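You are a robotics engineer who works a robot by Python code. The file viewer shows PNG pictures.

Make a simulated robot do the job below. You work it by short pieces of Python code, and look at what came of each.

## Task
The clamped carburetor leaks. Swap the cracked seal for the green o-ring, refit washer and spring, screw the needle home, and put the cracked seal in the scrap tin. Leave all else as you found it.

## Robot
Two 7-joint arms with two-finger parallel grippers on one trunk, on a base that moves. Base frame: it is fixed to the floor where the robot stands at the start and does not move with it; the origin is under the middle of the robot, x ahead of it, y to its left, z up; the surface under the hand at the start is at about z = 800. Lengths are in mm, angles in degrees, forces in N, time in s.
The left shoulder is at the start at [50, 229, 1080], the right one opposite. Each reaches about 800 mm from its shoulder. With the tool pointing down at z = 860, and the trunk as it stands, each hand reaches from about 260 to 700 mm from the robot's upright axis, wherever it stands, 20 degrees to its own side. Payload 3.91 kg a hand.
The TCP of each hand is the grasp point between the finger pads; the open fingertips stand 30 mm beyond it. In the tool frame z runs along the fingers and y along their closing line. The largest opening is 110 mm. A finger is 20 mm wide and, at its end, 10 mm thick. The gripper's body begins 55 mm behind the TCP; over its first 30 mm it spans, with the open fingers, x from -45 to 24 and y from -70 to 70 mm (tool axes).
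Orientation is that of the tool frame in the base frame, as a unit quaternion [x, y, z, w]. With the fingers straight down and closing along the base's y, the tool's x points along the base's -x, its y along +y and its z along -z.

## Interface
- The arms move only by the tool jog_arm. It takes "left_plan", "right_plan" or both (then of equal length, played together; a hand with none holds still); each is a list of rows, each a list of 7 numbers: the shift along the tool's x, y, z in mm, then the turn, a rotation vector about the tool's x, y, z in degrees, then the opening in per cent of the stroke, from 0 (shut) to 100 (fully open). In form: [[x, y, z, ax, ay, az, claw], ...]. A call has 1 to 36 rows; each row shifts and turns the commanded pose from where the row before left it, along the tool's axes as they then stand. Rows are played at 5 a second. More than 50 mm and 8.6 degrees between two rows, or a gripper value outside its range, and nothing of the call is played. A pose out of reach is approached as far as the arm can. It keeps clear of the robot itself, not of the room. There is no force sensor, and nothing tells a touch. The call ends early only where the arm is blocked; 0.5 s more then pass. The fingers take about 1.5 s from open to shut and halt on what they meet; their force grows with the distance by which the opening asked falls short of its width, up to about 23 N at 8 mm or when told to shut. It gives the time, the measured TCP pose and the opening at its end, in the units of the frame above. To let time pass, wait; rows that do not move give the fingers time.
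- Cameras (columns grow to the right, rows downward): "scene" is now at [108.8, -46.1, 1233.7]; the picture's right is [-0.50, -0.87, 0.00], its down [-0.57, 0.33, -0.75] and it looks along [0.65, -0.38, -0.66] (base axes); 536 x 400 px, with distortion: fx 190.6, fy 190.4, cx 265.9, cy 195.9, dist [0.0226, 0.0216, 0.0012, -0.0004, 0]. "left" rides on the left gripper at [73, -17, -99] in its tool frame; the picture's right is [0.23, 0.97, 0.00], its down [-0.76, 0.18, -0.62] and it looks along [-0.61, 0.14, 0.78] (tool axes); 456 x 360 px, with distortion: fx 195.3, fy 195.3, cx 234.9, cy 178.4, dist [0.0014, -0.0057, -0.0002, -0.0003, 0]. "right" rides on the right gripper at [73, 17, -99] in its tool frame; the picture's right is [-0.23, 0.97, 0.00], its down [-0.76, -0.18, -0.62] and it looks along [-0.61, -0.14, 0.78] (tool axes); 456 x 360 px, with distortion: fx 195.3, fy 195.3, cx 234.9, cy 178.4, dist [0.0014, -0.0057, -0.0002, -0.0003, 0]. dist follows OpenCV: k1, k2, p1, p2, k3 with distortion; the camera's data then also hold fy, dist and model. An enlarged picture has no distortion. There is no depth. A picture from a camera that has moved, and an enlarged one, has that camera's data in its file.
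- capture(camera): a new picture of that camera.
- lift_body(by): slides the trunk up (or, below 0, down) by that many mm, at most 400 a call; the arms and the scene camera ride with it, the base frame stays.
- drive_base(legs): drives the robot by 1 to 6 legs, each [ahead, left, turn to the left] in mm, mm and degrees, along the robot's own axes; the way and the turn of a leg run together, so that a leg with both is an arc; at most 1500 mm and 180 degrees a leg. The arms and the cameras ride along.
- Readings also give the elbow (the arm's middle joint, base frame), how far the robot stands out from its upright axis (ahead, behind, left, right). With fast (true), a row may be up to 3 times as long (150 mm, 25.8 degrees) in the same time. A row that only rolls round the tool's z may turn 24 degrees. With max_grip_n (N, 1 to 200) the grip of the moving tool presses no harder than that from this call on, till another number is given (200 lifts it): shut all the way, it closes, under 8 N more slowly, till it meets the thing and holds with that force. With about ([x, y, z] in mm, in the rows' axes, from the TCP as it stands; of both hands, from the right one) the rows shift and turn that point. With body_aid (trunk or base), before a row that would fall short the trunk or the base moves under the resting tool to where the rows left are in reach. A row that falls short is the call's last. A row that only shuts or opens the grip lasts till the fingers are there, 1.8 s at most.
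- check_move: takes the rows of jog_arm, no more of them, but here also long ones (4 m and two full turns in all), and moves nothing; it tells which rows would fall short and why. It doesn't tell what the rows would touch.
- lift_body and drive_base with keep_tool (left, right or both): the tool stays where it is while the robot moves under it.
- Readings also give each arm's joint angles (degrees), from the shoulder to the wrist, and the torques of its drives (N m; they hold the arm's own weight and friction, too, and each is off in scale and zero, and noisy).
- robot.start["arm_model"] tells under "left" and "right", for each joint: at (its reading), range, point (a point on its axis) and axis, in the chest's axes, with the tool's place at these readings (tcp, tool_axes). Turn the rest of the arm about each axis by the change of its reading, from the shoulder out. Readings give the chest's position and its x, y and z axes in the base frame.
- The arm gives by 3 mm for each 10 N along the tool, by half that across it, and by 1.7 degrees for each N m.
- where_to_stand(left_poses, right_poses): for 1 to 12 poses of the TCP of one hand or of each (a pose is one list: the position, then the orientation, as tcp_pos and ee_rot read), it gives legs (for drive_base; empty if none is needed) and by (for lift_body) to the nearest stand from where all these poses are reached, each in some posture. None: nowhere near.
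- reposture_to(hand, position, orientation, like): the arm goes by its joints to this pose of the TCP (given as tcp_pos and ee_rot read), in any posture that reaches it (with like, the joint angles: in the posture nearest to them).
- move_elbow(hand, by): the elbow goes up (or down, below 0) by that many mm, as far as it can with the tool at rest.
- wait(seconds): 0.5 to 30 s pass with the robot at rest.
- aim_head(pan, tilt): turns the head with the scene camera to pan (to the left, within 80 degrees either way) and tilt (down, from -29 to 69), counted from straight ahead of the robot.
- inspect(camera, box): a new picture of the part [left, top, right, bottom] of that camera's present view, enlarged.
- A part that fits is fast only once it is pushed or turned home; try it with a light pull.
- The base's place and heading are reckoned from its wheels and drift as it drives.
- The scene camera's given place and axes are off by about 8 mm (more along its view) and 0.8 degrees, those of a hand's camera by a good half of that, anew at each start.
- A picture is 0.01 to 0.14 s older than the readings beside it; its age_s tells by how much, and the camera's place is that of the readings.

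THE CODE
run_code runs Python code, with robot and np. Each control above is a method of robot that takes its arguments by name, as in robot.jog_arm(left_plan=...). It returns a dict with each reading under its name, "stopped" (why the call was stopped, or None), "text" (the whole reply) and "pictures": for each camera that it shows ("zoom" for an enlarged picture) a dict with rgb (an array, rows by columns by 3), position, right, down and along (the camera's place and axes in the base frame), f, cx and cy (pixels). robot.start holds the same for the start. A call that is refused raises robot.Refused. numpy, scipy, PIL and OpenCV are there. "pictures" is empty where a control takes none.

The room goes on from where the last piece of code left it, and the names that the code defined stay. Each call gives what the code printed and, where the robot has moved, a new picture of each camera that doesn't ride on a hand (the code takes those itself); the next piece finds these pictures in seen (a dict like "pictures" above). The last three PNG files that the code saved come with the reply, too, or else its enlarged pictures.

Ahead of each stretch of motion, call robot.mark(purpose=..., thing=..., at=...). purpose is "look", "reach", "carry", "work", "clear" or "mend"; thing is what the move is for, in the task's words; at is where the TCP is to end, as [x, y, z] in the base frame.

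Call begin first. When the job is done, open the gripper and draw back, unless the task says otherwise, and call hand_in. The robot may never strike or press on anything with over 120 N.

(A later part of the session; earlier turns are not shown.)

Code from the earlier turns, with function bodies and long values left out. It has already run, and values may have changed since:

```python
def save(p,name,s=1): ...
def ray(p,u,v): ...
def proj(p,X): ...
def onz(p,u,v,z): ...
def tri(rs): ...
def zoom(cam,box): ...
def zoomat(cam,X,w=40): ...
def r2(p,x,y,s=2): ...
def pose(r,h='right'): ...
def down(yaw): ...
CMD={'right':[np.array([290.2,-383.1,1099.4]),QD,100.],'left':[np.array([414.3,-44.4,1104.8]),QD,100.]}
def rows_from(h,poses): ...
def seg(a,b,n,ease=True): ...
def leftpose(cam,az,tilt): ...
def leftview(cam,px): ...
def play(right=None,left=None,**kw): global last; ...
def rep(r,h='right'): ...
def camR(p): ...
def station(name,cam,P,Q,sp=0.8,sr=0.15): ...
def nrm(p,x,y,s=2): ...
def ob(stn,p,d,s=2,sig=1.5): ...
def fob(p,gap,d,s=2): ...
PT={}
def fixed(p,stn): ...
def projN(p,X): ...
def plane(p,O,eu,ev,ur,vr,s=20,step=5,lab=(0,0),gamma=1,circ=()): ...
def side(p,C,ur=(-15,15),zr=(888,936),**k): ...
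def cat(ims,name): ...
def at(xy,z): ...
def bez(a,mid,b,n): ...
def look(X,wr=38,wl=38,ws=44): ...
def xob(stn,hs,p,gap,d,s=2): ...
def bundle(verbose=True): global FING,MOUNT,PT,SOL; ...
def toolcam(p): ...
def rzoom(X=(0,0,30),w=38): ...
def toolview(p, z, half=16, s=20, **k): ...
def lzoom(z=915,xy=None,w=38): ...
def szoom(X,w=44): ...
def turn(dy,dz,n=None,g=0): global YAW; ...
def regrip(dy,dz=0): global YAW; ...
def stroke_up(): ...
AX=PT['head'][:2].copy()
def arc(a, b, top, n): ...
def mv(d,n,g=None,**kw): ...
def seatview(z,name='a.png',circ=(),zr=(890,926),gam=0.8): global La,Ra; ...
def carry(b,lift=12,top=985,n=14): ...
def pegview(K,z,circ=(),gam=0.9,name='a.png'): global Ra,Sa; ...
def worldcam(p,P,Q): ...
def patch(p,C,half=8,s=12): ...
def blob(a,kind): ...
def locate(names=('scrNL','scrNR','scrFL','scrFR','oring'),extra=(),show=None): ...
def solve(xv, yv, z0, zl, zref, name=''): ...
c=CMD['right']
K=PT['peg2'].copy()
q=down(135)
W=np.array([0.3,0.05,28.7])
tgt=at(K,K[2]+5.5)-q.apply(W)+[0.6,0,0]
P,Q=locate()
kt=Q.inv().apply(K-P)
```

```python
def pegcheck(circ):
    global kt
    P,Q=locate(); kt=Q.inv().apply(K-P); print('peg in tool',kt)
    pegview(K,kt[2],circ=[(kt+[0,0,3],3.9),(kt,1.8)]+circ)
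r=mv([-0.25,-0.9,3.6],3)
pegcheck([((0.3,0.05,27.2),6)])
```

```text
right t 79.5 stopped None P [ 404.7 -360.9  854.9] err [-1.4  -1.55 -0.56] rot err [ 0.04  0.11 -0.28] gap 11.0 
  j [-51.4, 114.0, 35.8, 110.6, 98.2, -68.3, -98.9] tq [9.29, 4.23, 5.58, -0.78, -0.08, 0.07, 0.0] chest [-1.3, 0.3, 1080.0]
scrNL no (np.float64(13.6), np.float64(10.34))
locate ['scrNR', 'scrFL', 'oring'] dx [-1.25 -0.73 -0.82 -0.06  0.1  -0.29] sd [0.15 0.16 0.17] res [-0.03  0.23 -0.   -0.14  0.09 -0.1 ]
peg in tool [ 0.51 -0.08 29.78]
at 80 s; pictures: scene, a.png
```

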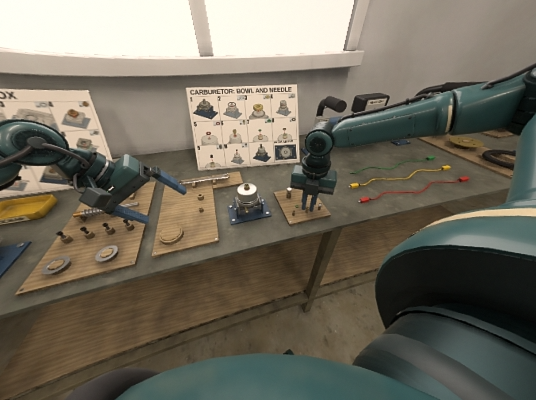

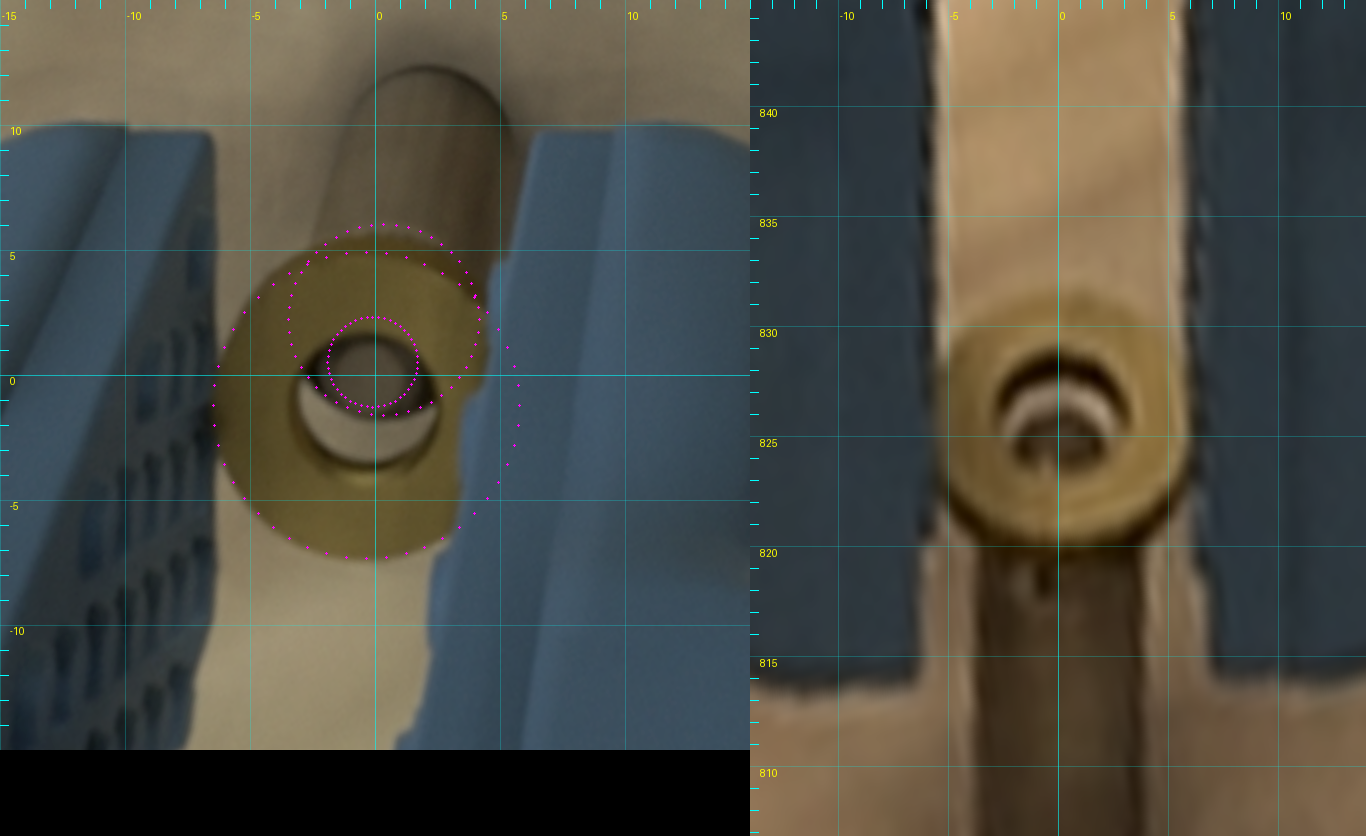

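```python
r=mv([0.1,-0.1,3.8],3)
pegcheck([((0.3,0.05,27.2),6)])
```

```text
right t 80.4 stopped None P [ 404.6 -358.8  852.2] err [-1.65  0.55  0.54] rot err [ 0.04  0.11 -0.28] gap 11.0 
  j [-51.7, 114.0, 35.7, 110.6, 98.1, -68.0, -98.8] tq [9.44, 5.03, 5.58, -1.54, -0.05, 0.08, -0.04] chest [-1.3, 0.3, 1080.0]
scrNL no (np.float64(13.6), np.float64(10.34))
locate ['scrNR', 'scrFL', 'oring'] dx [-1.43 -0.77  0.78 -0.05  0.05 -0.32] sd [0.14 0.15 0.17] res [-0.02  0.23 -0.07 -0.16  0.16 -0.05]
peg in tool [ 0.5  -0.12 27.58]
at 80 s; pictures: scene, a.png
```

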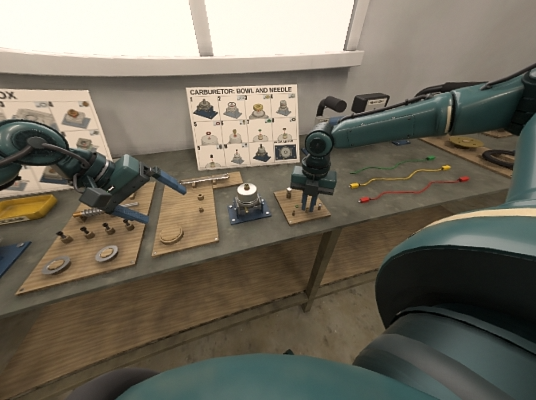

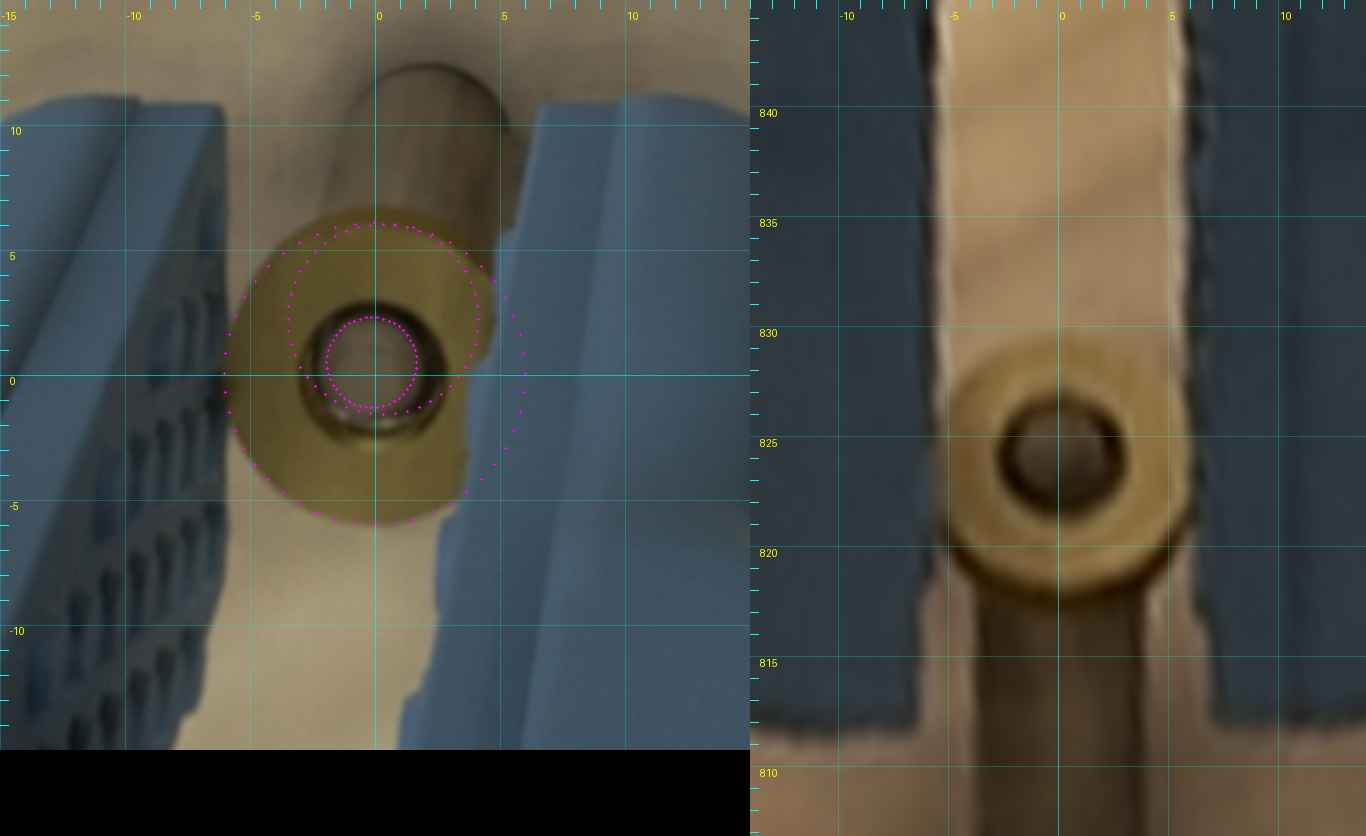

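```python
r=mv([0,0,1.4],2)
pegcheck([((0.3,0.05,27.2),6)])
```

```text
right t 81.0 stopped None P [ 403.6 -360.2  850.9] err [-2.65 -0.85  0.64] rot err [ 0.04  0.11 -0.28] gap 11.0 
  j [-51.9, 114.1, 35.6, 110.5, 98.0, -67.8, -98.8] tq [8.41, 4.88, 5.1, -1.29, -0.02, 0.22, -0.06] chest [-1.5, 0.4, 1080.0]
scrNL no (np.float64(13.6), np.float64(10.34))
locate ['scrNR', 'scrFL', 'oring'] dx [-1.35 -0.77  1.03 -0.05  0.05 -0.31] sd [0.14 0.15 0.16] res [ 0.01  0.24 -0.06 -0.14  0.12 -0.08]
peg in tool [ 0.44 -0.06 26.43]
at 81 s; pictures: scene, a.png
```

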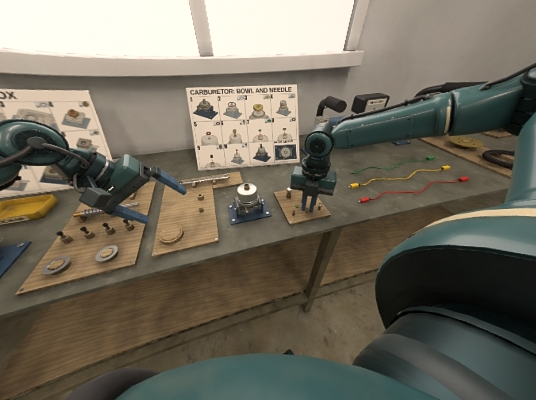

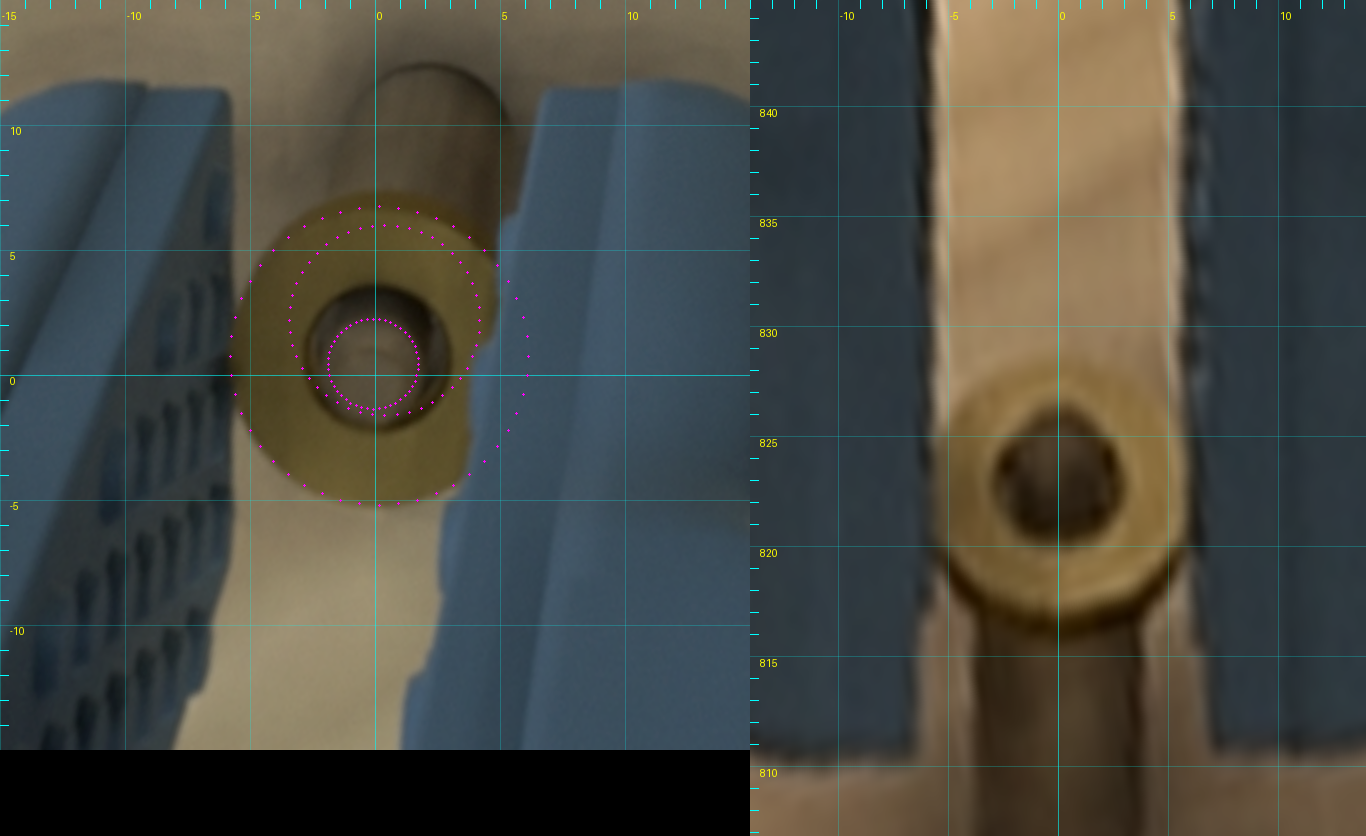

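```python
c=CMD['right']
robot.mark(purpose='clear',thing='washer',at=list(c[0]+[0,0,14]))
p2=[c[0],c[1],15]; p3=[c[0]+[0,0,14],c[1],15]
r=play(right=[p2]+seg(p2,p3,3))
P,Q=locate(); kt=Q.inv().apply(K-P); print('peg in tool',kt)
pegview(K,kt[2]+1.5,circ=[(kt+[0,0,1.5],6)],name='b.png')
robot.mark(purpose='reach',thing='cracked seal',at=list(at(AX,934.7)))
ps=arc(CMD['right'],[at([501.6,-211.2],941),down(102),14],995,15); YAW=102
r=play(right=ps)
seatview(36,zr=(890,921))
```

```text
right t 82.5 stopped None P [ 404.5 -359.2  864.8] err [-1.75  0.15  0.54] rot err [-0.11  0.04 -0.28] gap 16.3 
  j [-49.8, 113.7, 36.0, 110.9, 99.0, -69.9, -99.0] tq [9.93, 4.5, 5.36, -0.99, 0.0, -0.04, -0.12] chest [-1.3, 0.3, 1080.0]
scrNL no (np.float64(13.6), np.float64(10.34))
locate ['scrNR', 'scrFL', 'oring'] dx [-1.12 -0.33  0.95 -0.05  0.06 -0.27] sd [0.18 0.19 0.18] res [ 0.04  0.29 -0.05 -0.07  0.06 -0.19]
peg in tool [ 0.59  0.39 40.35]
right t 85.8 stopped None P [ 501.6 -212.3  941.4] err [ 0.  -1.1  0.4] rot err [ 0.14  0.18 -0.23] gap 16.3 
  j [-55.0, 146.2, 47.4, 91.4, 120.1, -70.7, -60.6] tq [13.23, 0.82, 5.16, -2.85, -0.04, 0.09, -0.08] chest [0.3, 0.2, 1080.4]
at 86 s; pictures: scene, b.png, a.png
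```

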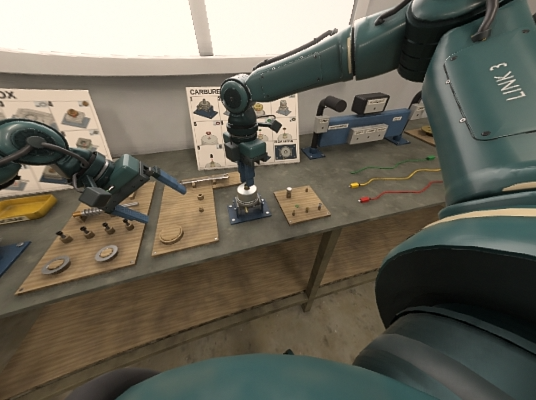

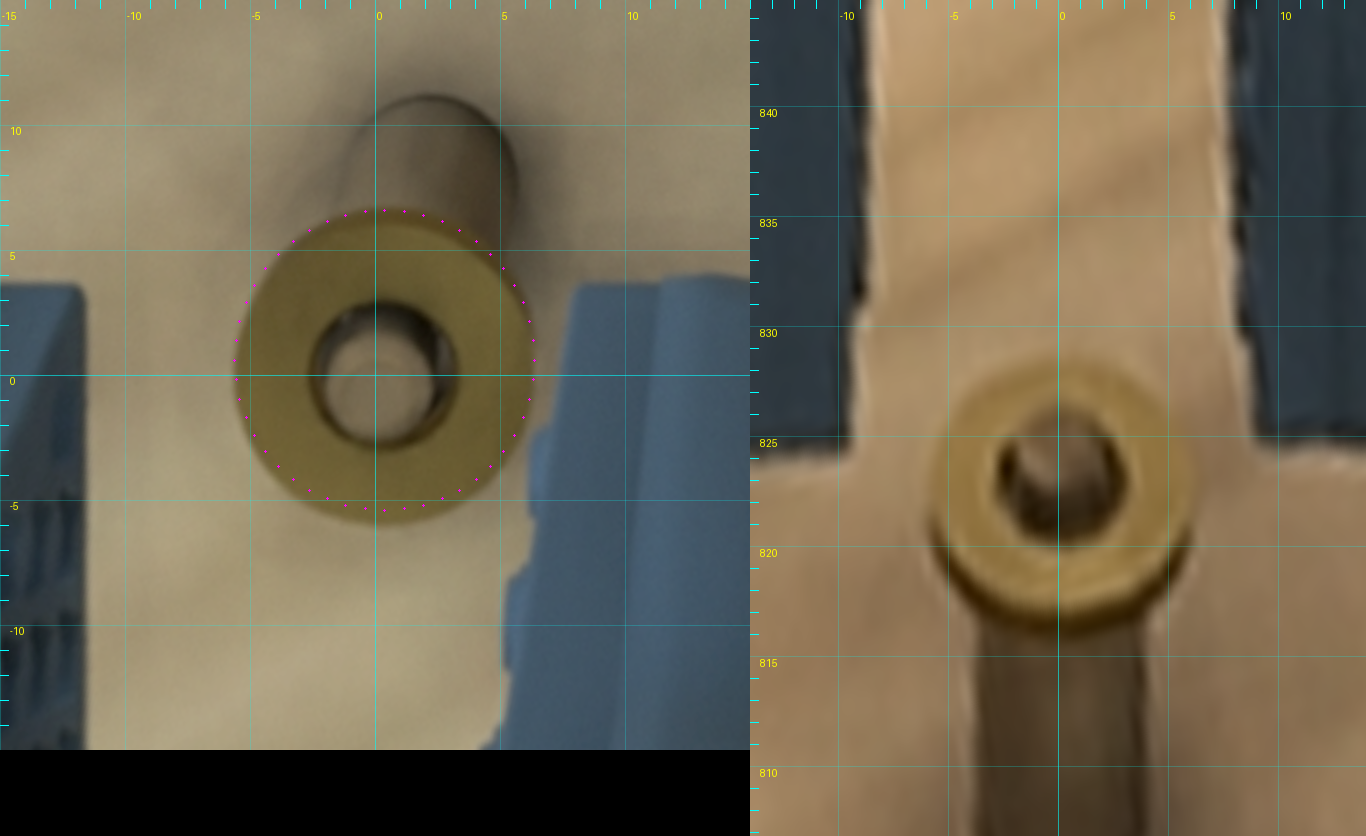

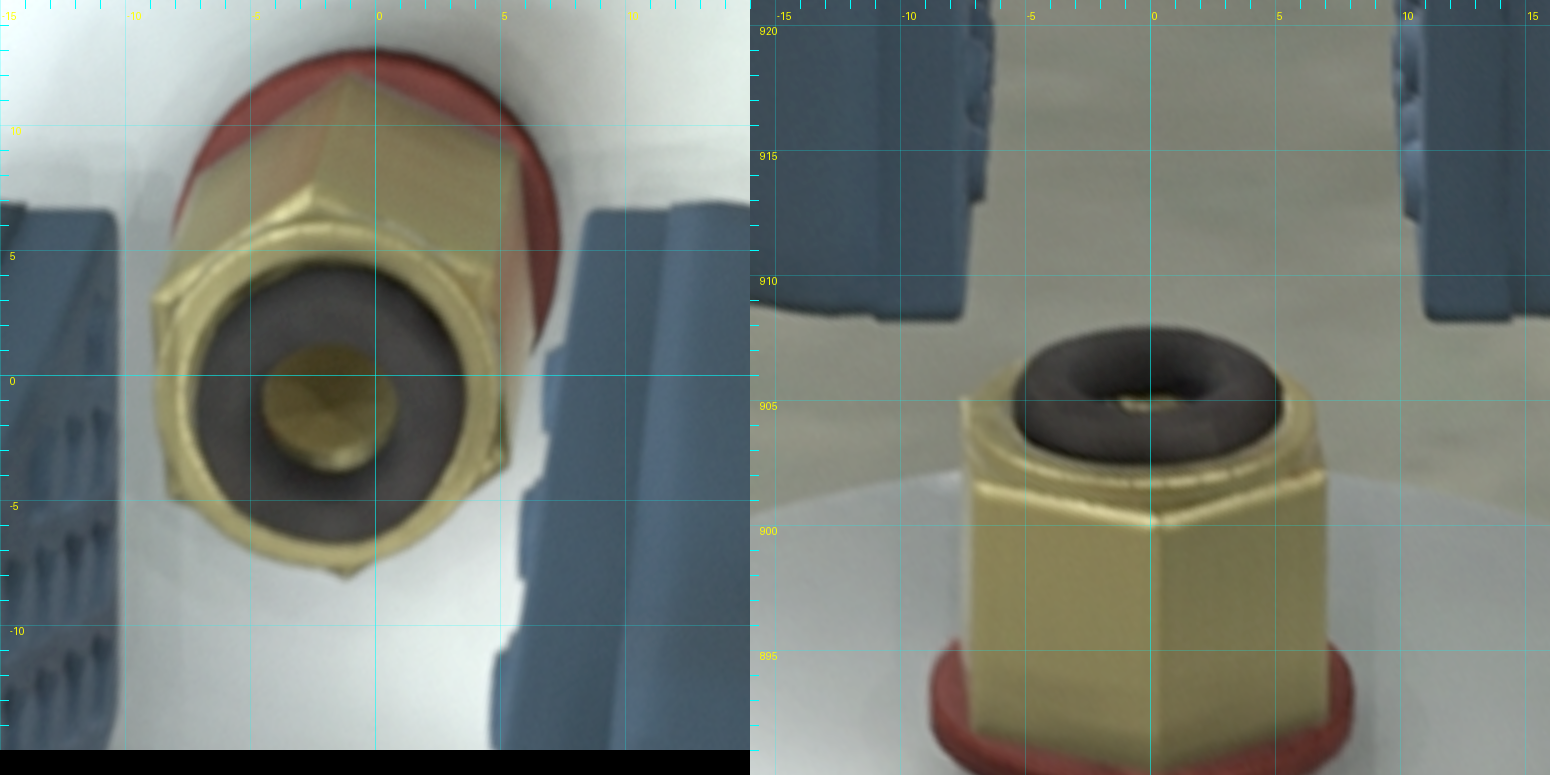

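```python
X=solve(-1.2,-1.85,36,908.15,904.85)
r=mv([X[0],X[1],4.6],4,11.6)
seatview(32,zr=(890,921))
```

```text
in tool [-1.48 -1.93 36.5 ] tip z 911.35
right t 86.8 stopped None P [ 503.8 -209.8  937.4] err [ 0.62 -0.45  1.  ] rot err [-0.13 -0.34 -0.14] gap 13.7 
  j [-55.4, 146.7, 47.2, 91.5, 119.5, -69.8, -59.9] tq [13.88, 1.77, 5.09, -2.84, -0.09, 0.13, -0.06] chest [0.2, 0.2, 1080.4]
at 87 s; pictures: scene, a.png
```

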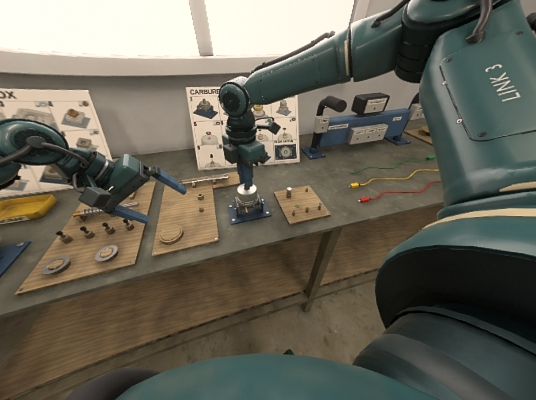

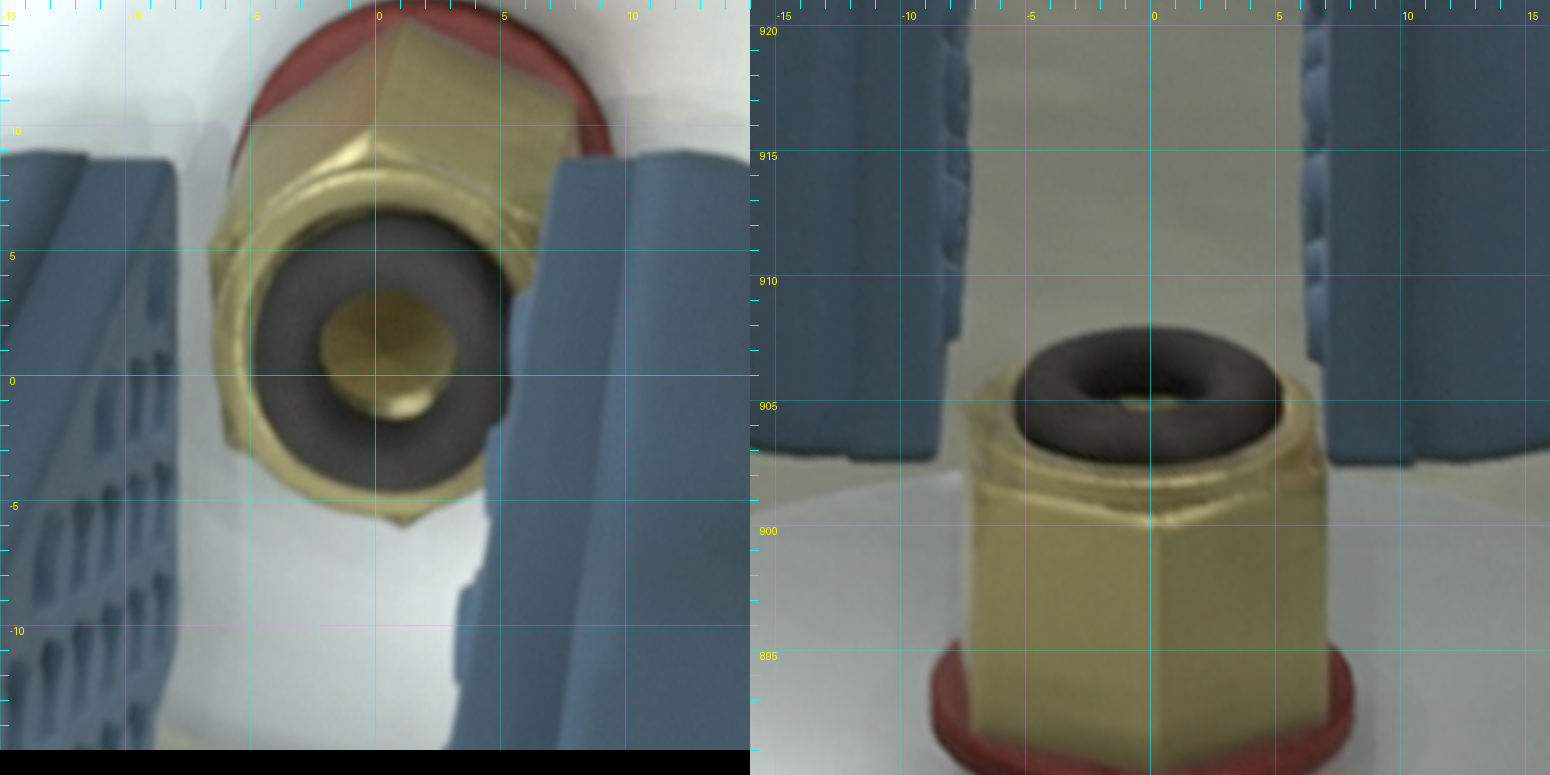

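```python
X=solve(0.95,0.55,32,902.45,904.85)
c=CMD['right']; a=[c[0]+c[1].apply([0.7,0.4,0.5]),c[1],10.9]; b=[c[0]+c[1].apply([0.7,0.4,3.2]),c[1],10.9]
r=play(right=[a,a,a]+seg(a,b,3))
seatview(30,zr=(890,921))
```

```text
in tool [ 0.96  0.55 31.98] tip z 906.83
right t 88.6 stopped None P [ 501.9 -211.2  933.5] err [-1.03 -1.08  0.3 ] rot err [ 0.14  0.18 -0.39] gap 14.3 
  j [-56.0, 146.7, 47.1, 91.2, 119.7, -69.7, -59.9] tq [14.47, 1.6, 5.23, -4.27, -0.24, 0.27, 0.02] chest [0.1, 0.2, 1080.4]
at 89 s; pictures: scene, a.png
```

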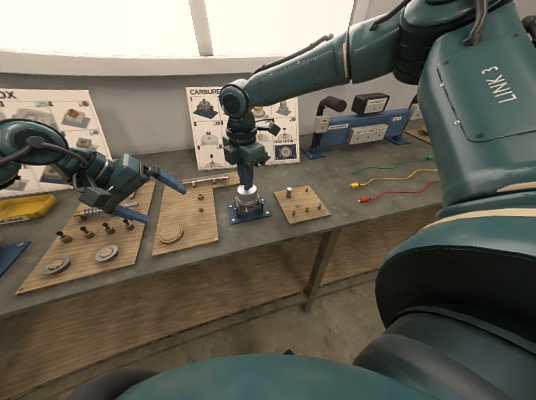

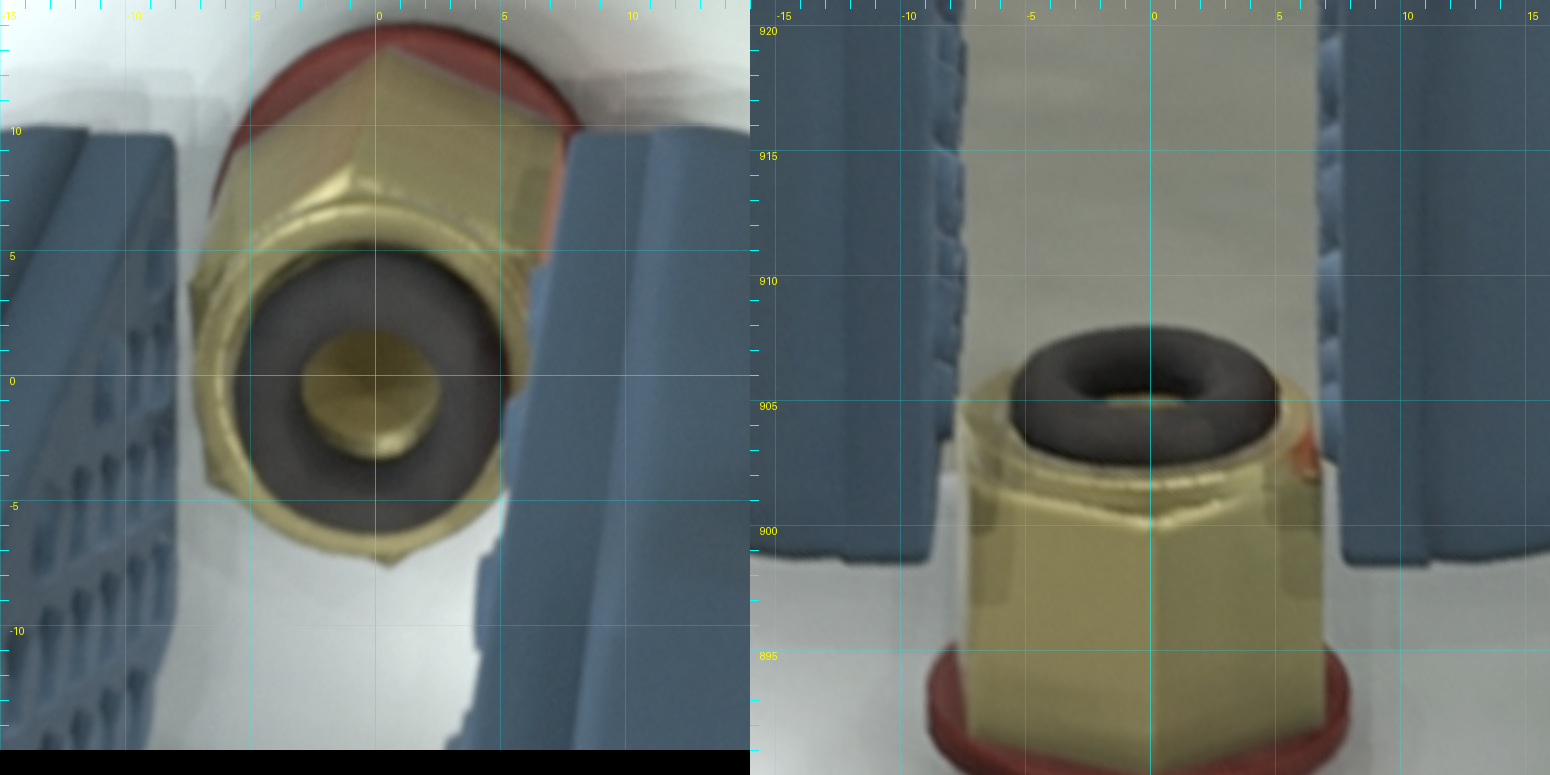

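```python
robot.mark(purpose='mend',thing='cracked seal',at=list(at(AX,934.6)))
c=CMD['right']; b=[c[0]+c[1].apply([0.3,0,-3.0]),c[1],10.9]
r=play(right=seg(c,b,3)+[b,b])
seatview(31,zr=(890,921))
```

```text
right t 89.7 stopped None P [ 503.8 -210.   936.6] err [0.81 0.41 0.4 ] rot err [ 0.16  0.02 -0.39] gap 11.9 
  j [-55.7, 146.8, 47.3, 91.1, 119.8, -70.0, -59.9] tq [14.58, 1.75, 5.06, -3.13, -0.02, 0.16, -0.02] chest [0.3, 0.2, 1080.4]
at 90 s; pictures: scene, a.png
```

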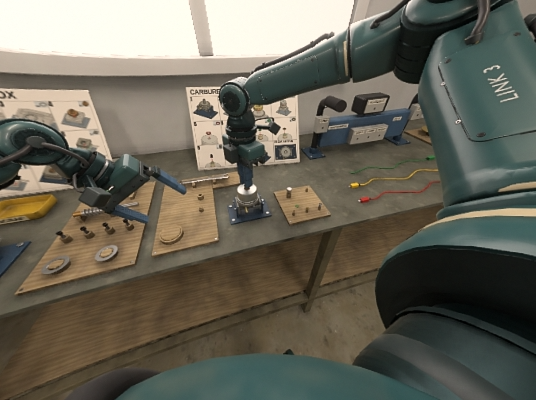

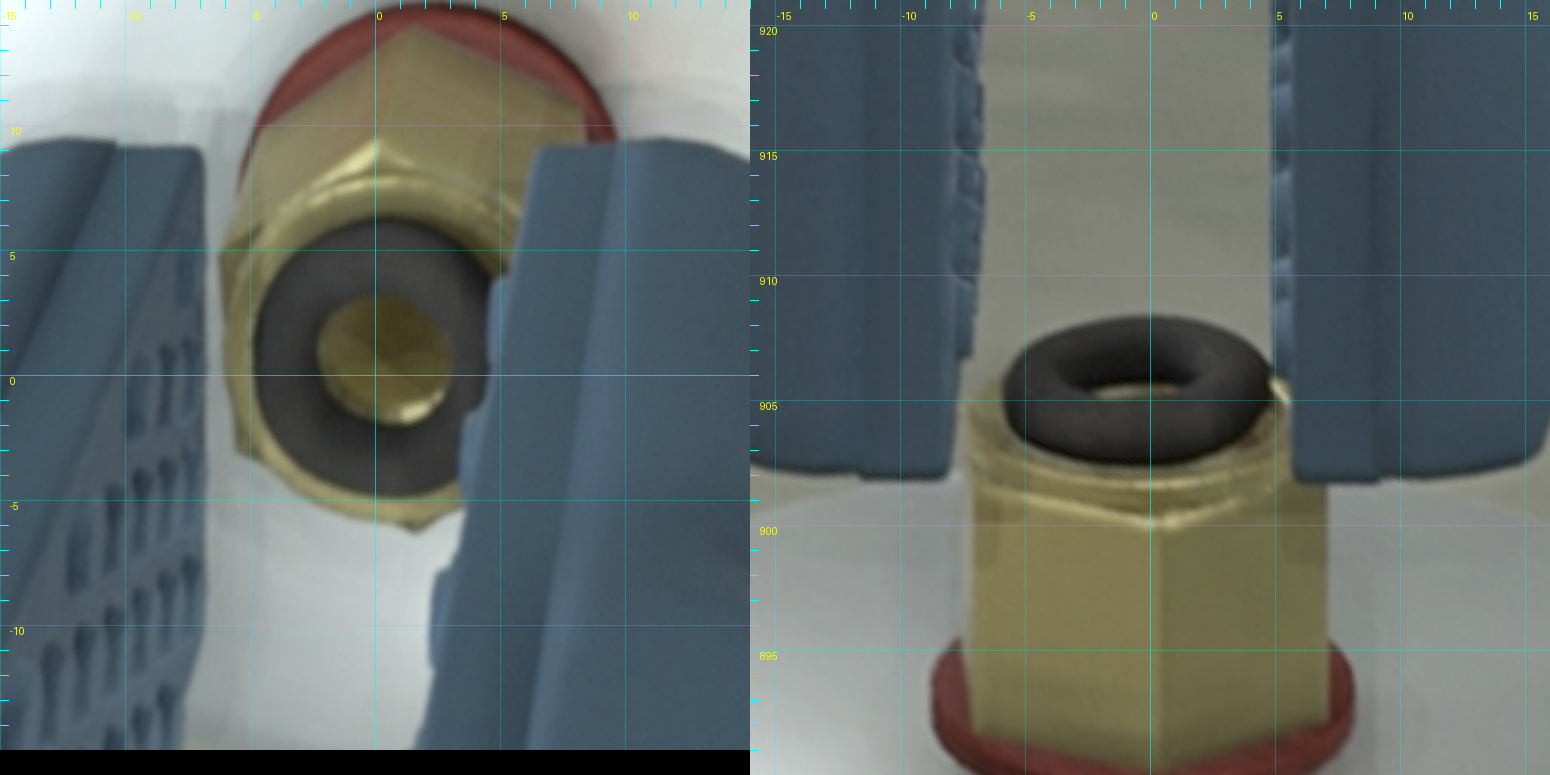

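```python
c=CMD['right']; a=[c[0]+c[1].apply([0.4,0.8,0.3]),c[1],10.9]; b=[c[0]+c[1].apply([0.4,0.8,2.2]),c[1],10.9]
r=play(right=[a,a]+seg(a,b,3))
seatview(30,zr=(890,921))
```

```text
right t 91.0 stopped None P [ 500.4 -210.2  934.6] err [-1.9   0.77  0.6 ] rot err [ 0.09 -0.07 -0.55] gap 12.0 
  j [-55.5, 146.4, 47.1, 91.6, 119.5, -69.7, -59.7] tq [13.59, 1.09, 4.55, -1.99, 0.22, -0.14, -0.03] chest [0.3, 0.2, 1080.4]
at 91 s; pictures: scene, a.png
```

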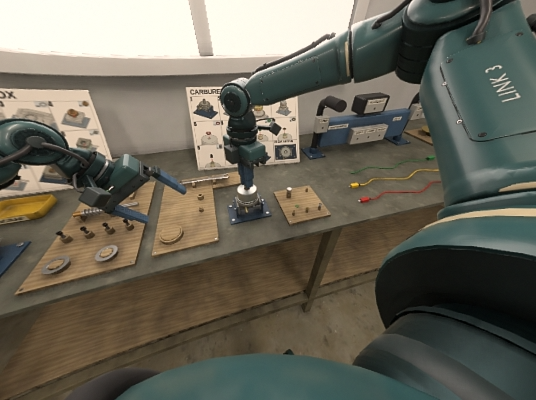

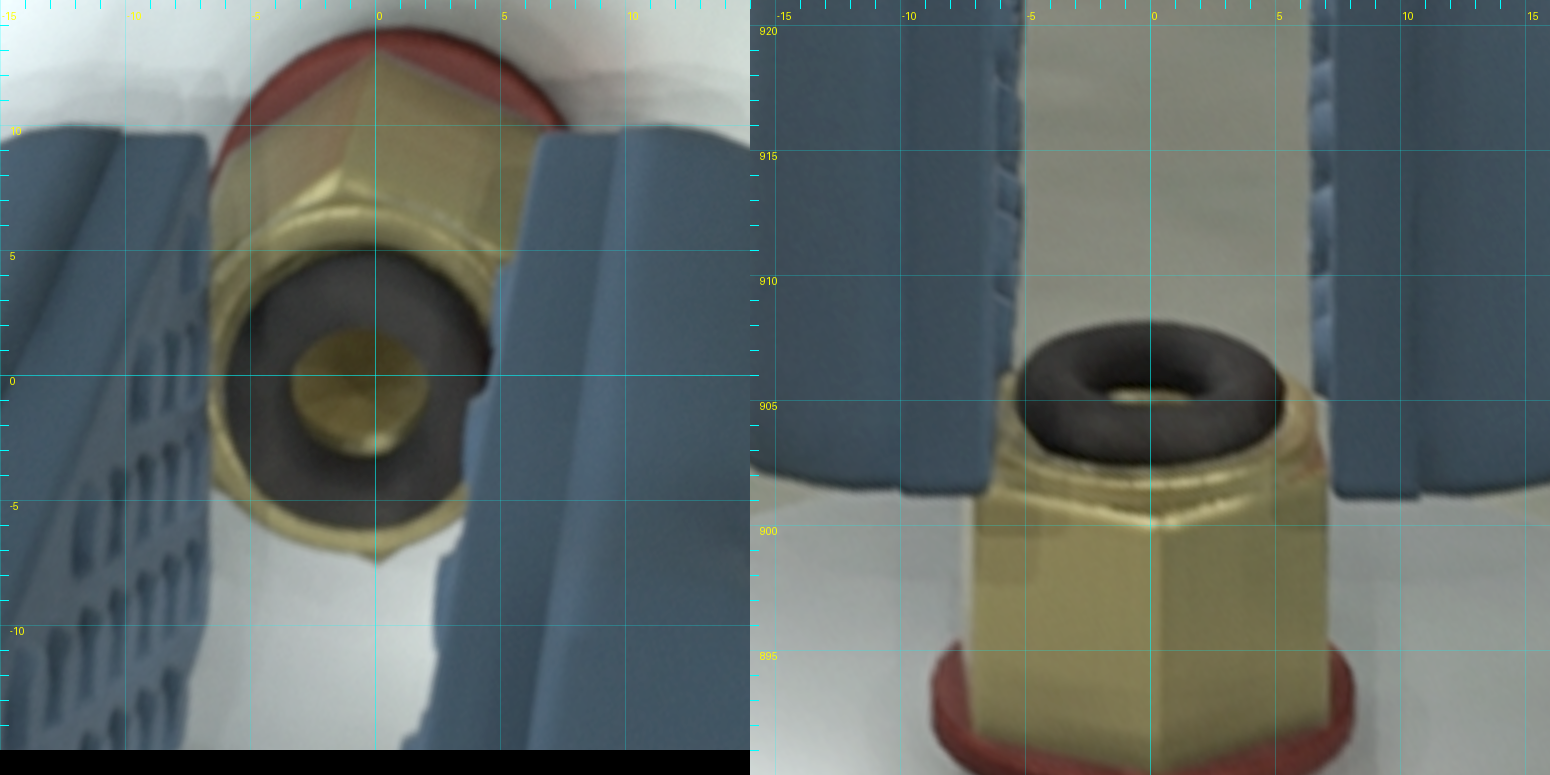

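```python
c=CMD['right']
robot.mark(purpose='reach',thing='cracked seal',at=list(c[0]))
r=play(right=[[c[0],c[1],0]],max_grip_n=7)
seatview(30,zr=(890,921))
```

```text
right t 91.5 stopped None P [ 500.9 -210.   934.6] err [-1.4   0.97  0.6 ] rot err [ 0.19 -0.31 -0.64] gap 9.9 
  j [-55.5, 146.4, 47.1, 91.6, 119.4, -69.6, -59.7] tq [12.19, 1.45, 4.59, -2.3, 0.22, -0.31, -0.08] chest [0.3, 0.3, 1080.4]
at 92 s; pictures: scene, a.png
```

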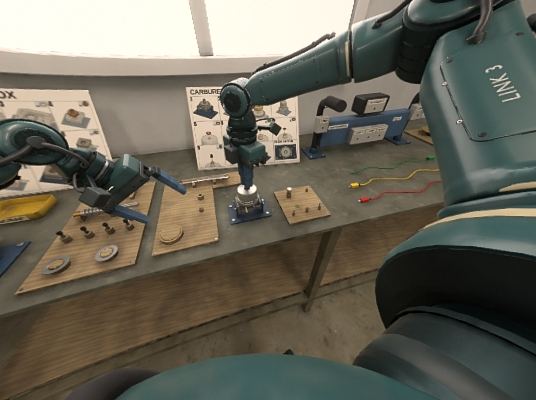

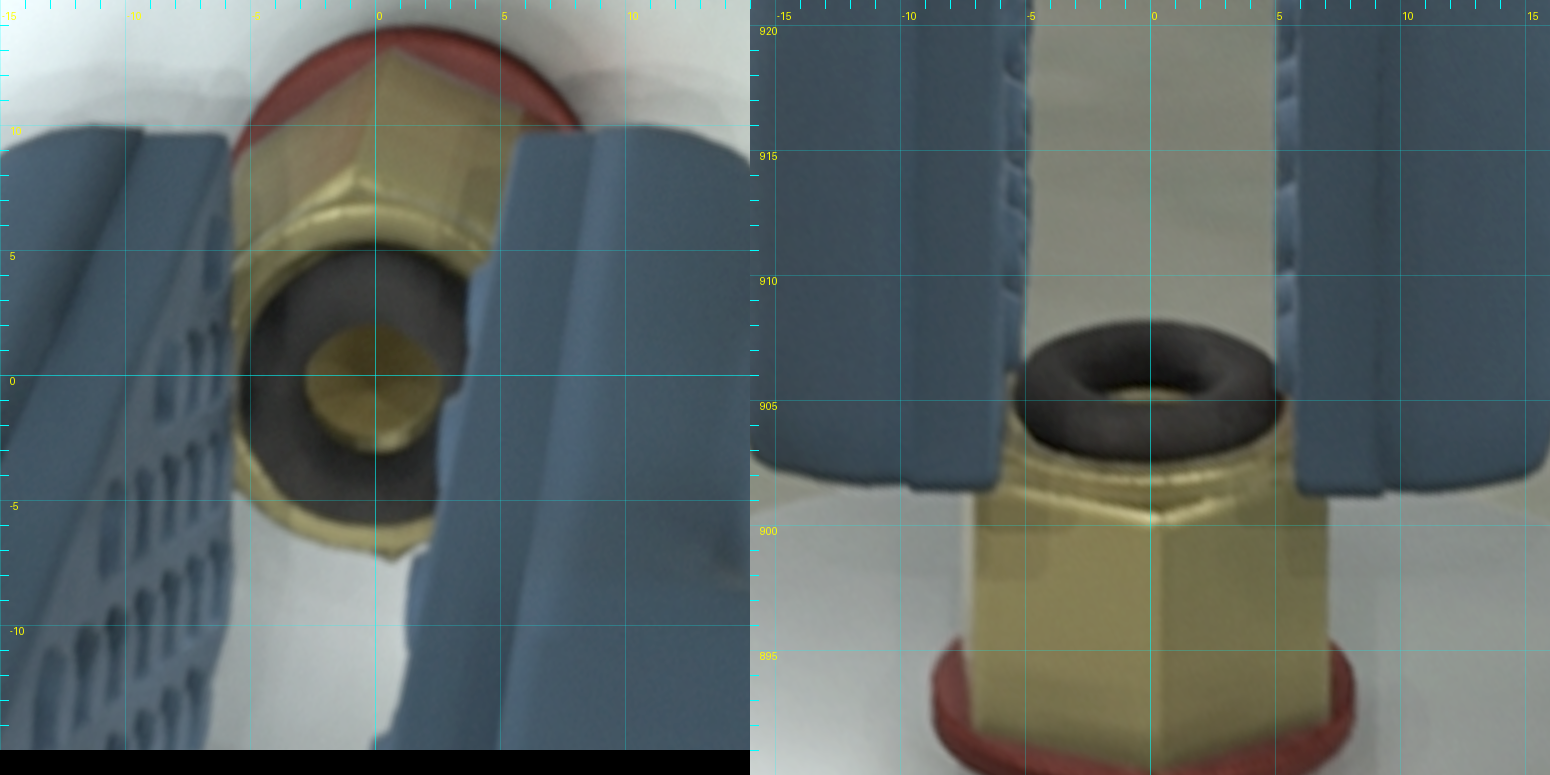

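```python
K=PT['peg1'].copy()
robot.mark(purpose='carry',thing='cracked seal',at=list(at(K,853)))
r=mv([0,0,-10],5)
seatview(30,zr=(890,925))
```

```text
right t 92.9 stopped None P [ 501.  -211.7  943.4] err [-1.3  -0.73 -0.6 ] rot err [ 0.16  0.02 -0.39] gap 0.0 
  j [-54.7, 146.2, 47.5, 91.4, 120.1, -70.8, -60.4] tq [14.33, 1.29, 5.65, -3.39, 0.06, -0.03, -0.12] chest [0.2, 0.3, 1080.3]
at 93 s; pictures: scene, a.png
```

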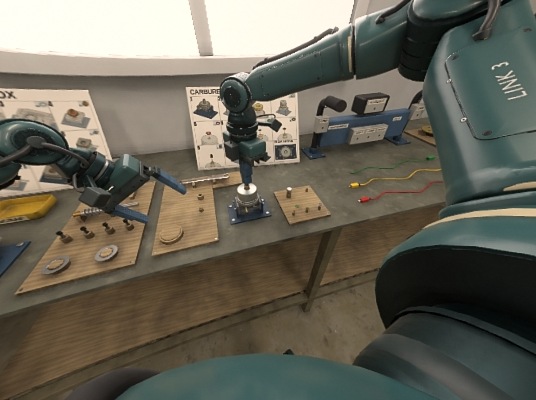

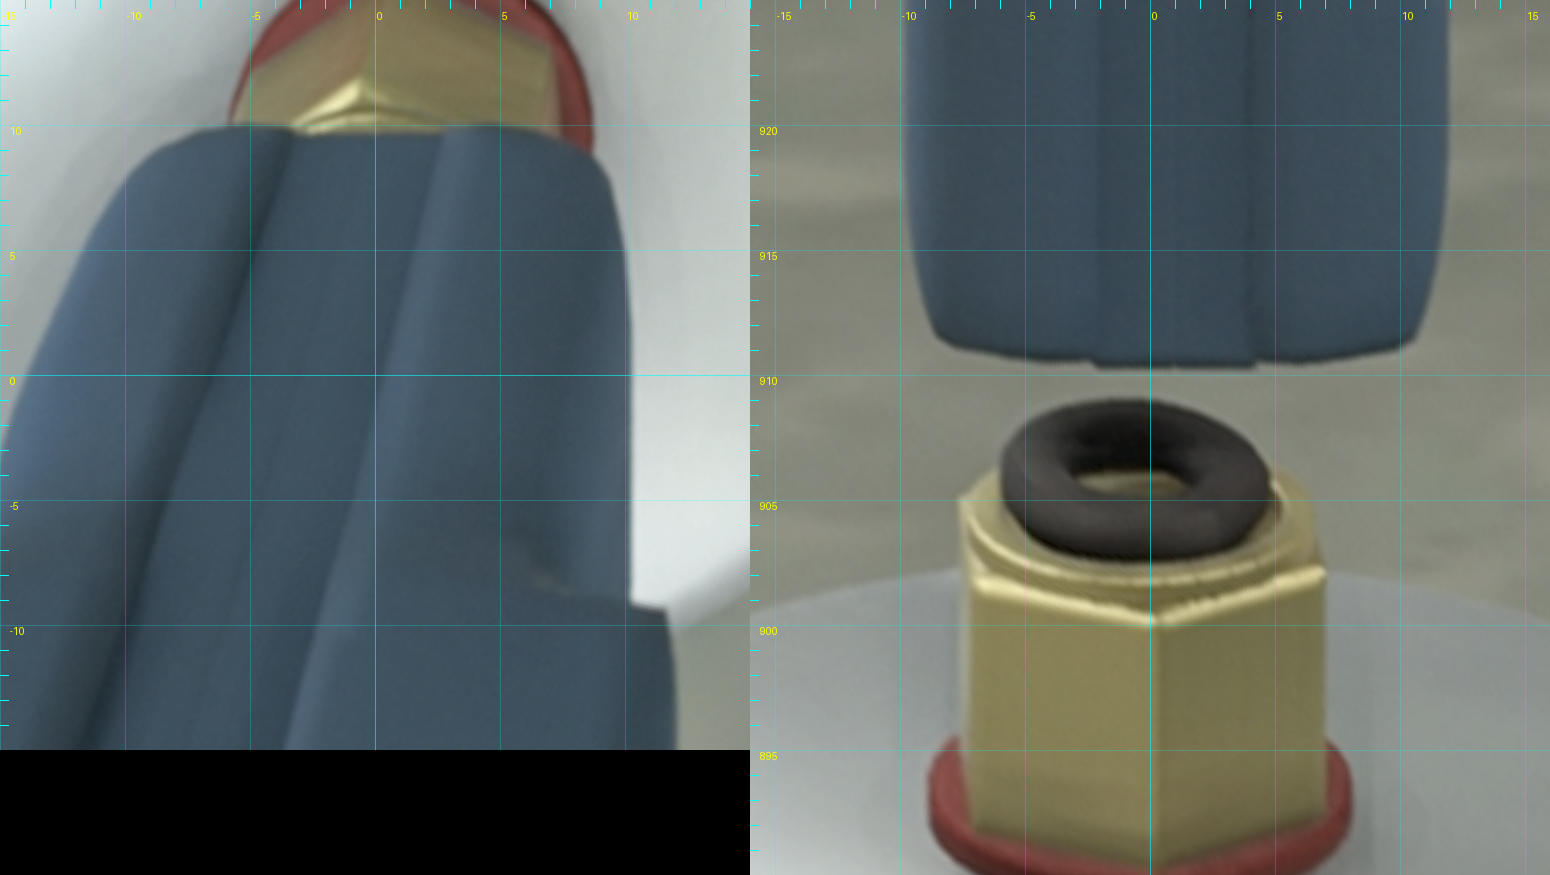

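```python
robot.mark(purpose='mend',thing='cracked seal',at=list(at(AX,934.6)))
c=CMD['right']; a=[c[0],c[1],12.2]; b=[c[0]+c[1].apply([0,-0.9,4.5]),c[1],12.2]
r=play(right=[a]+seg(a,b,3))
seatview(33,zr=(890,921))
```

```text
right t 94.4 stopped None P [ 502.6 -211.2  939.8] err [-0.58 -0.42  0.3 ] rot err [ 0.16  0.02 -0.39] gap 13.0 
  j [-55.3, 146.4, 47.4, 91.1, 119.9, -70.4, -60.3] tq [13.59, 1.54, 5.32, -3.47, -0.04, 0.13, -0.05] chest [0.3, 0.2, 1080.4]
at 94 s; pictures: scene, a.png
```

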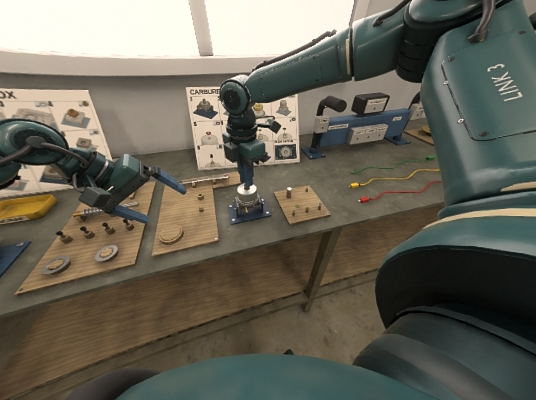

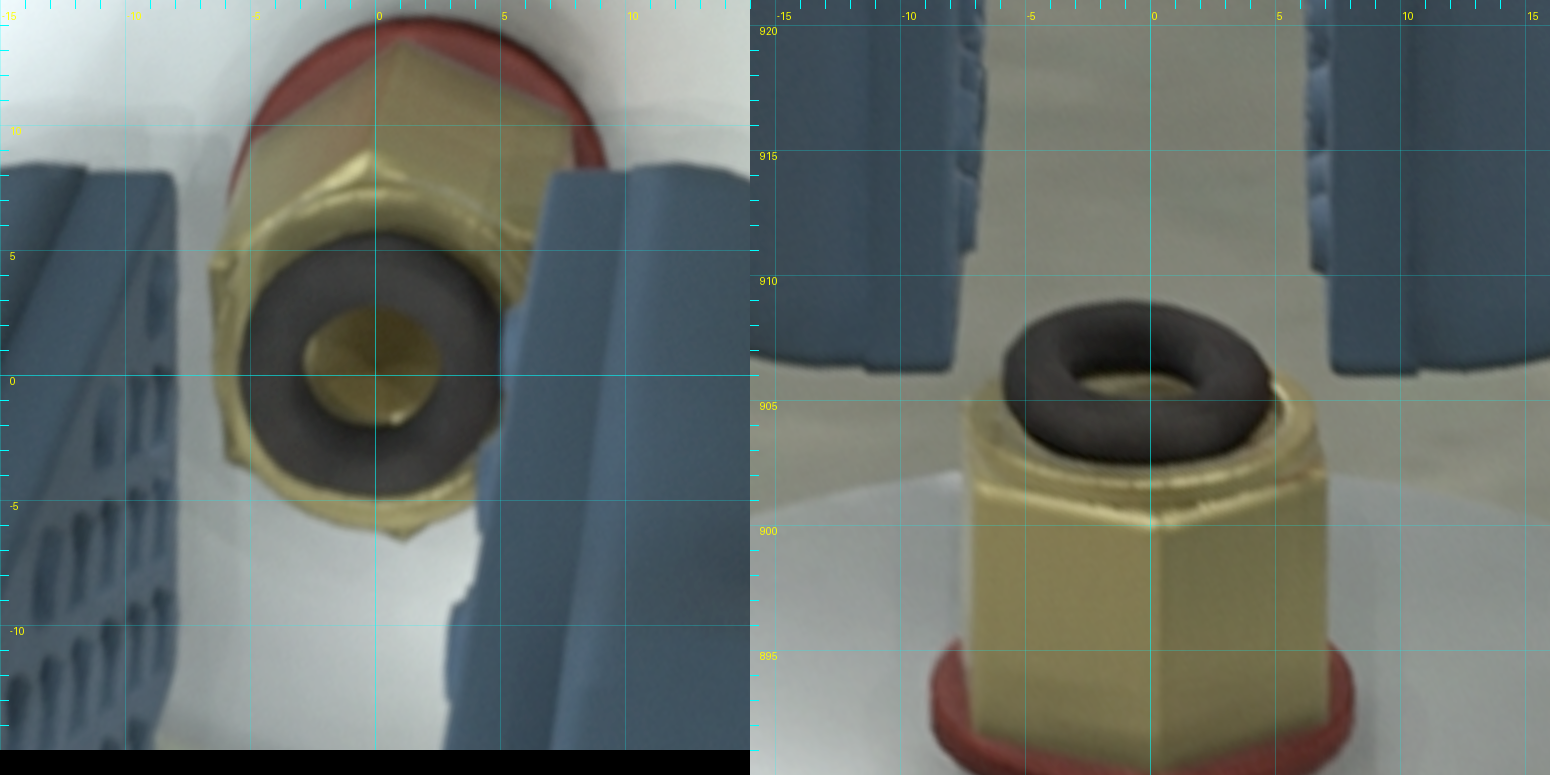

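```python
r=mv([0.3,0,6.0],5)
seatview(29,zr=(890,921))
```

```text
right t 95.8 stopped None P [ 501.8 -212.4  935. ] err [-1.44 -1.33  1.5 ] rot err [ 0.16  0.02 -0.39] gap 13.0 
  j [-55.8, 146.5, 47.3, 91.0, 119.7, -69.9, -60.4] tq [13.13, 1.67, 4.38, -2.66, -0.14, 0.06, -0.03] chest [0.1, 0.3, 1080.4]
at 96 s; pictures: scene, a.png
```

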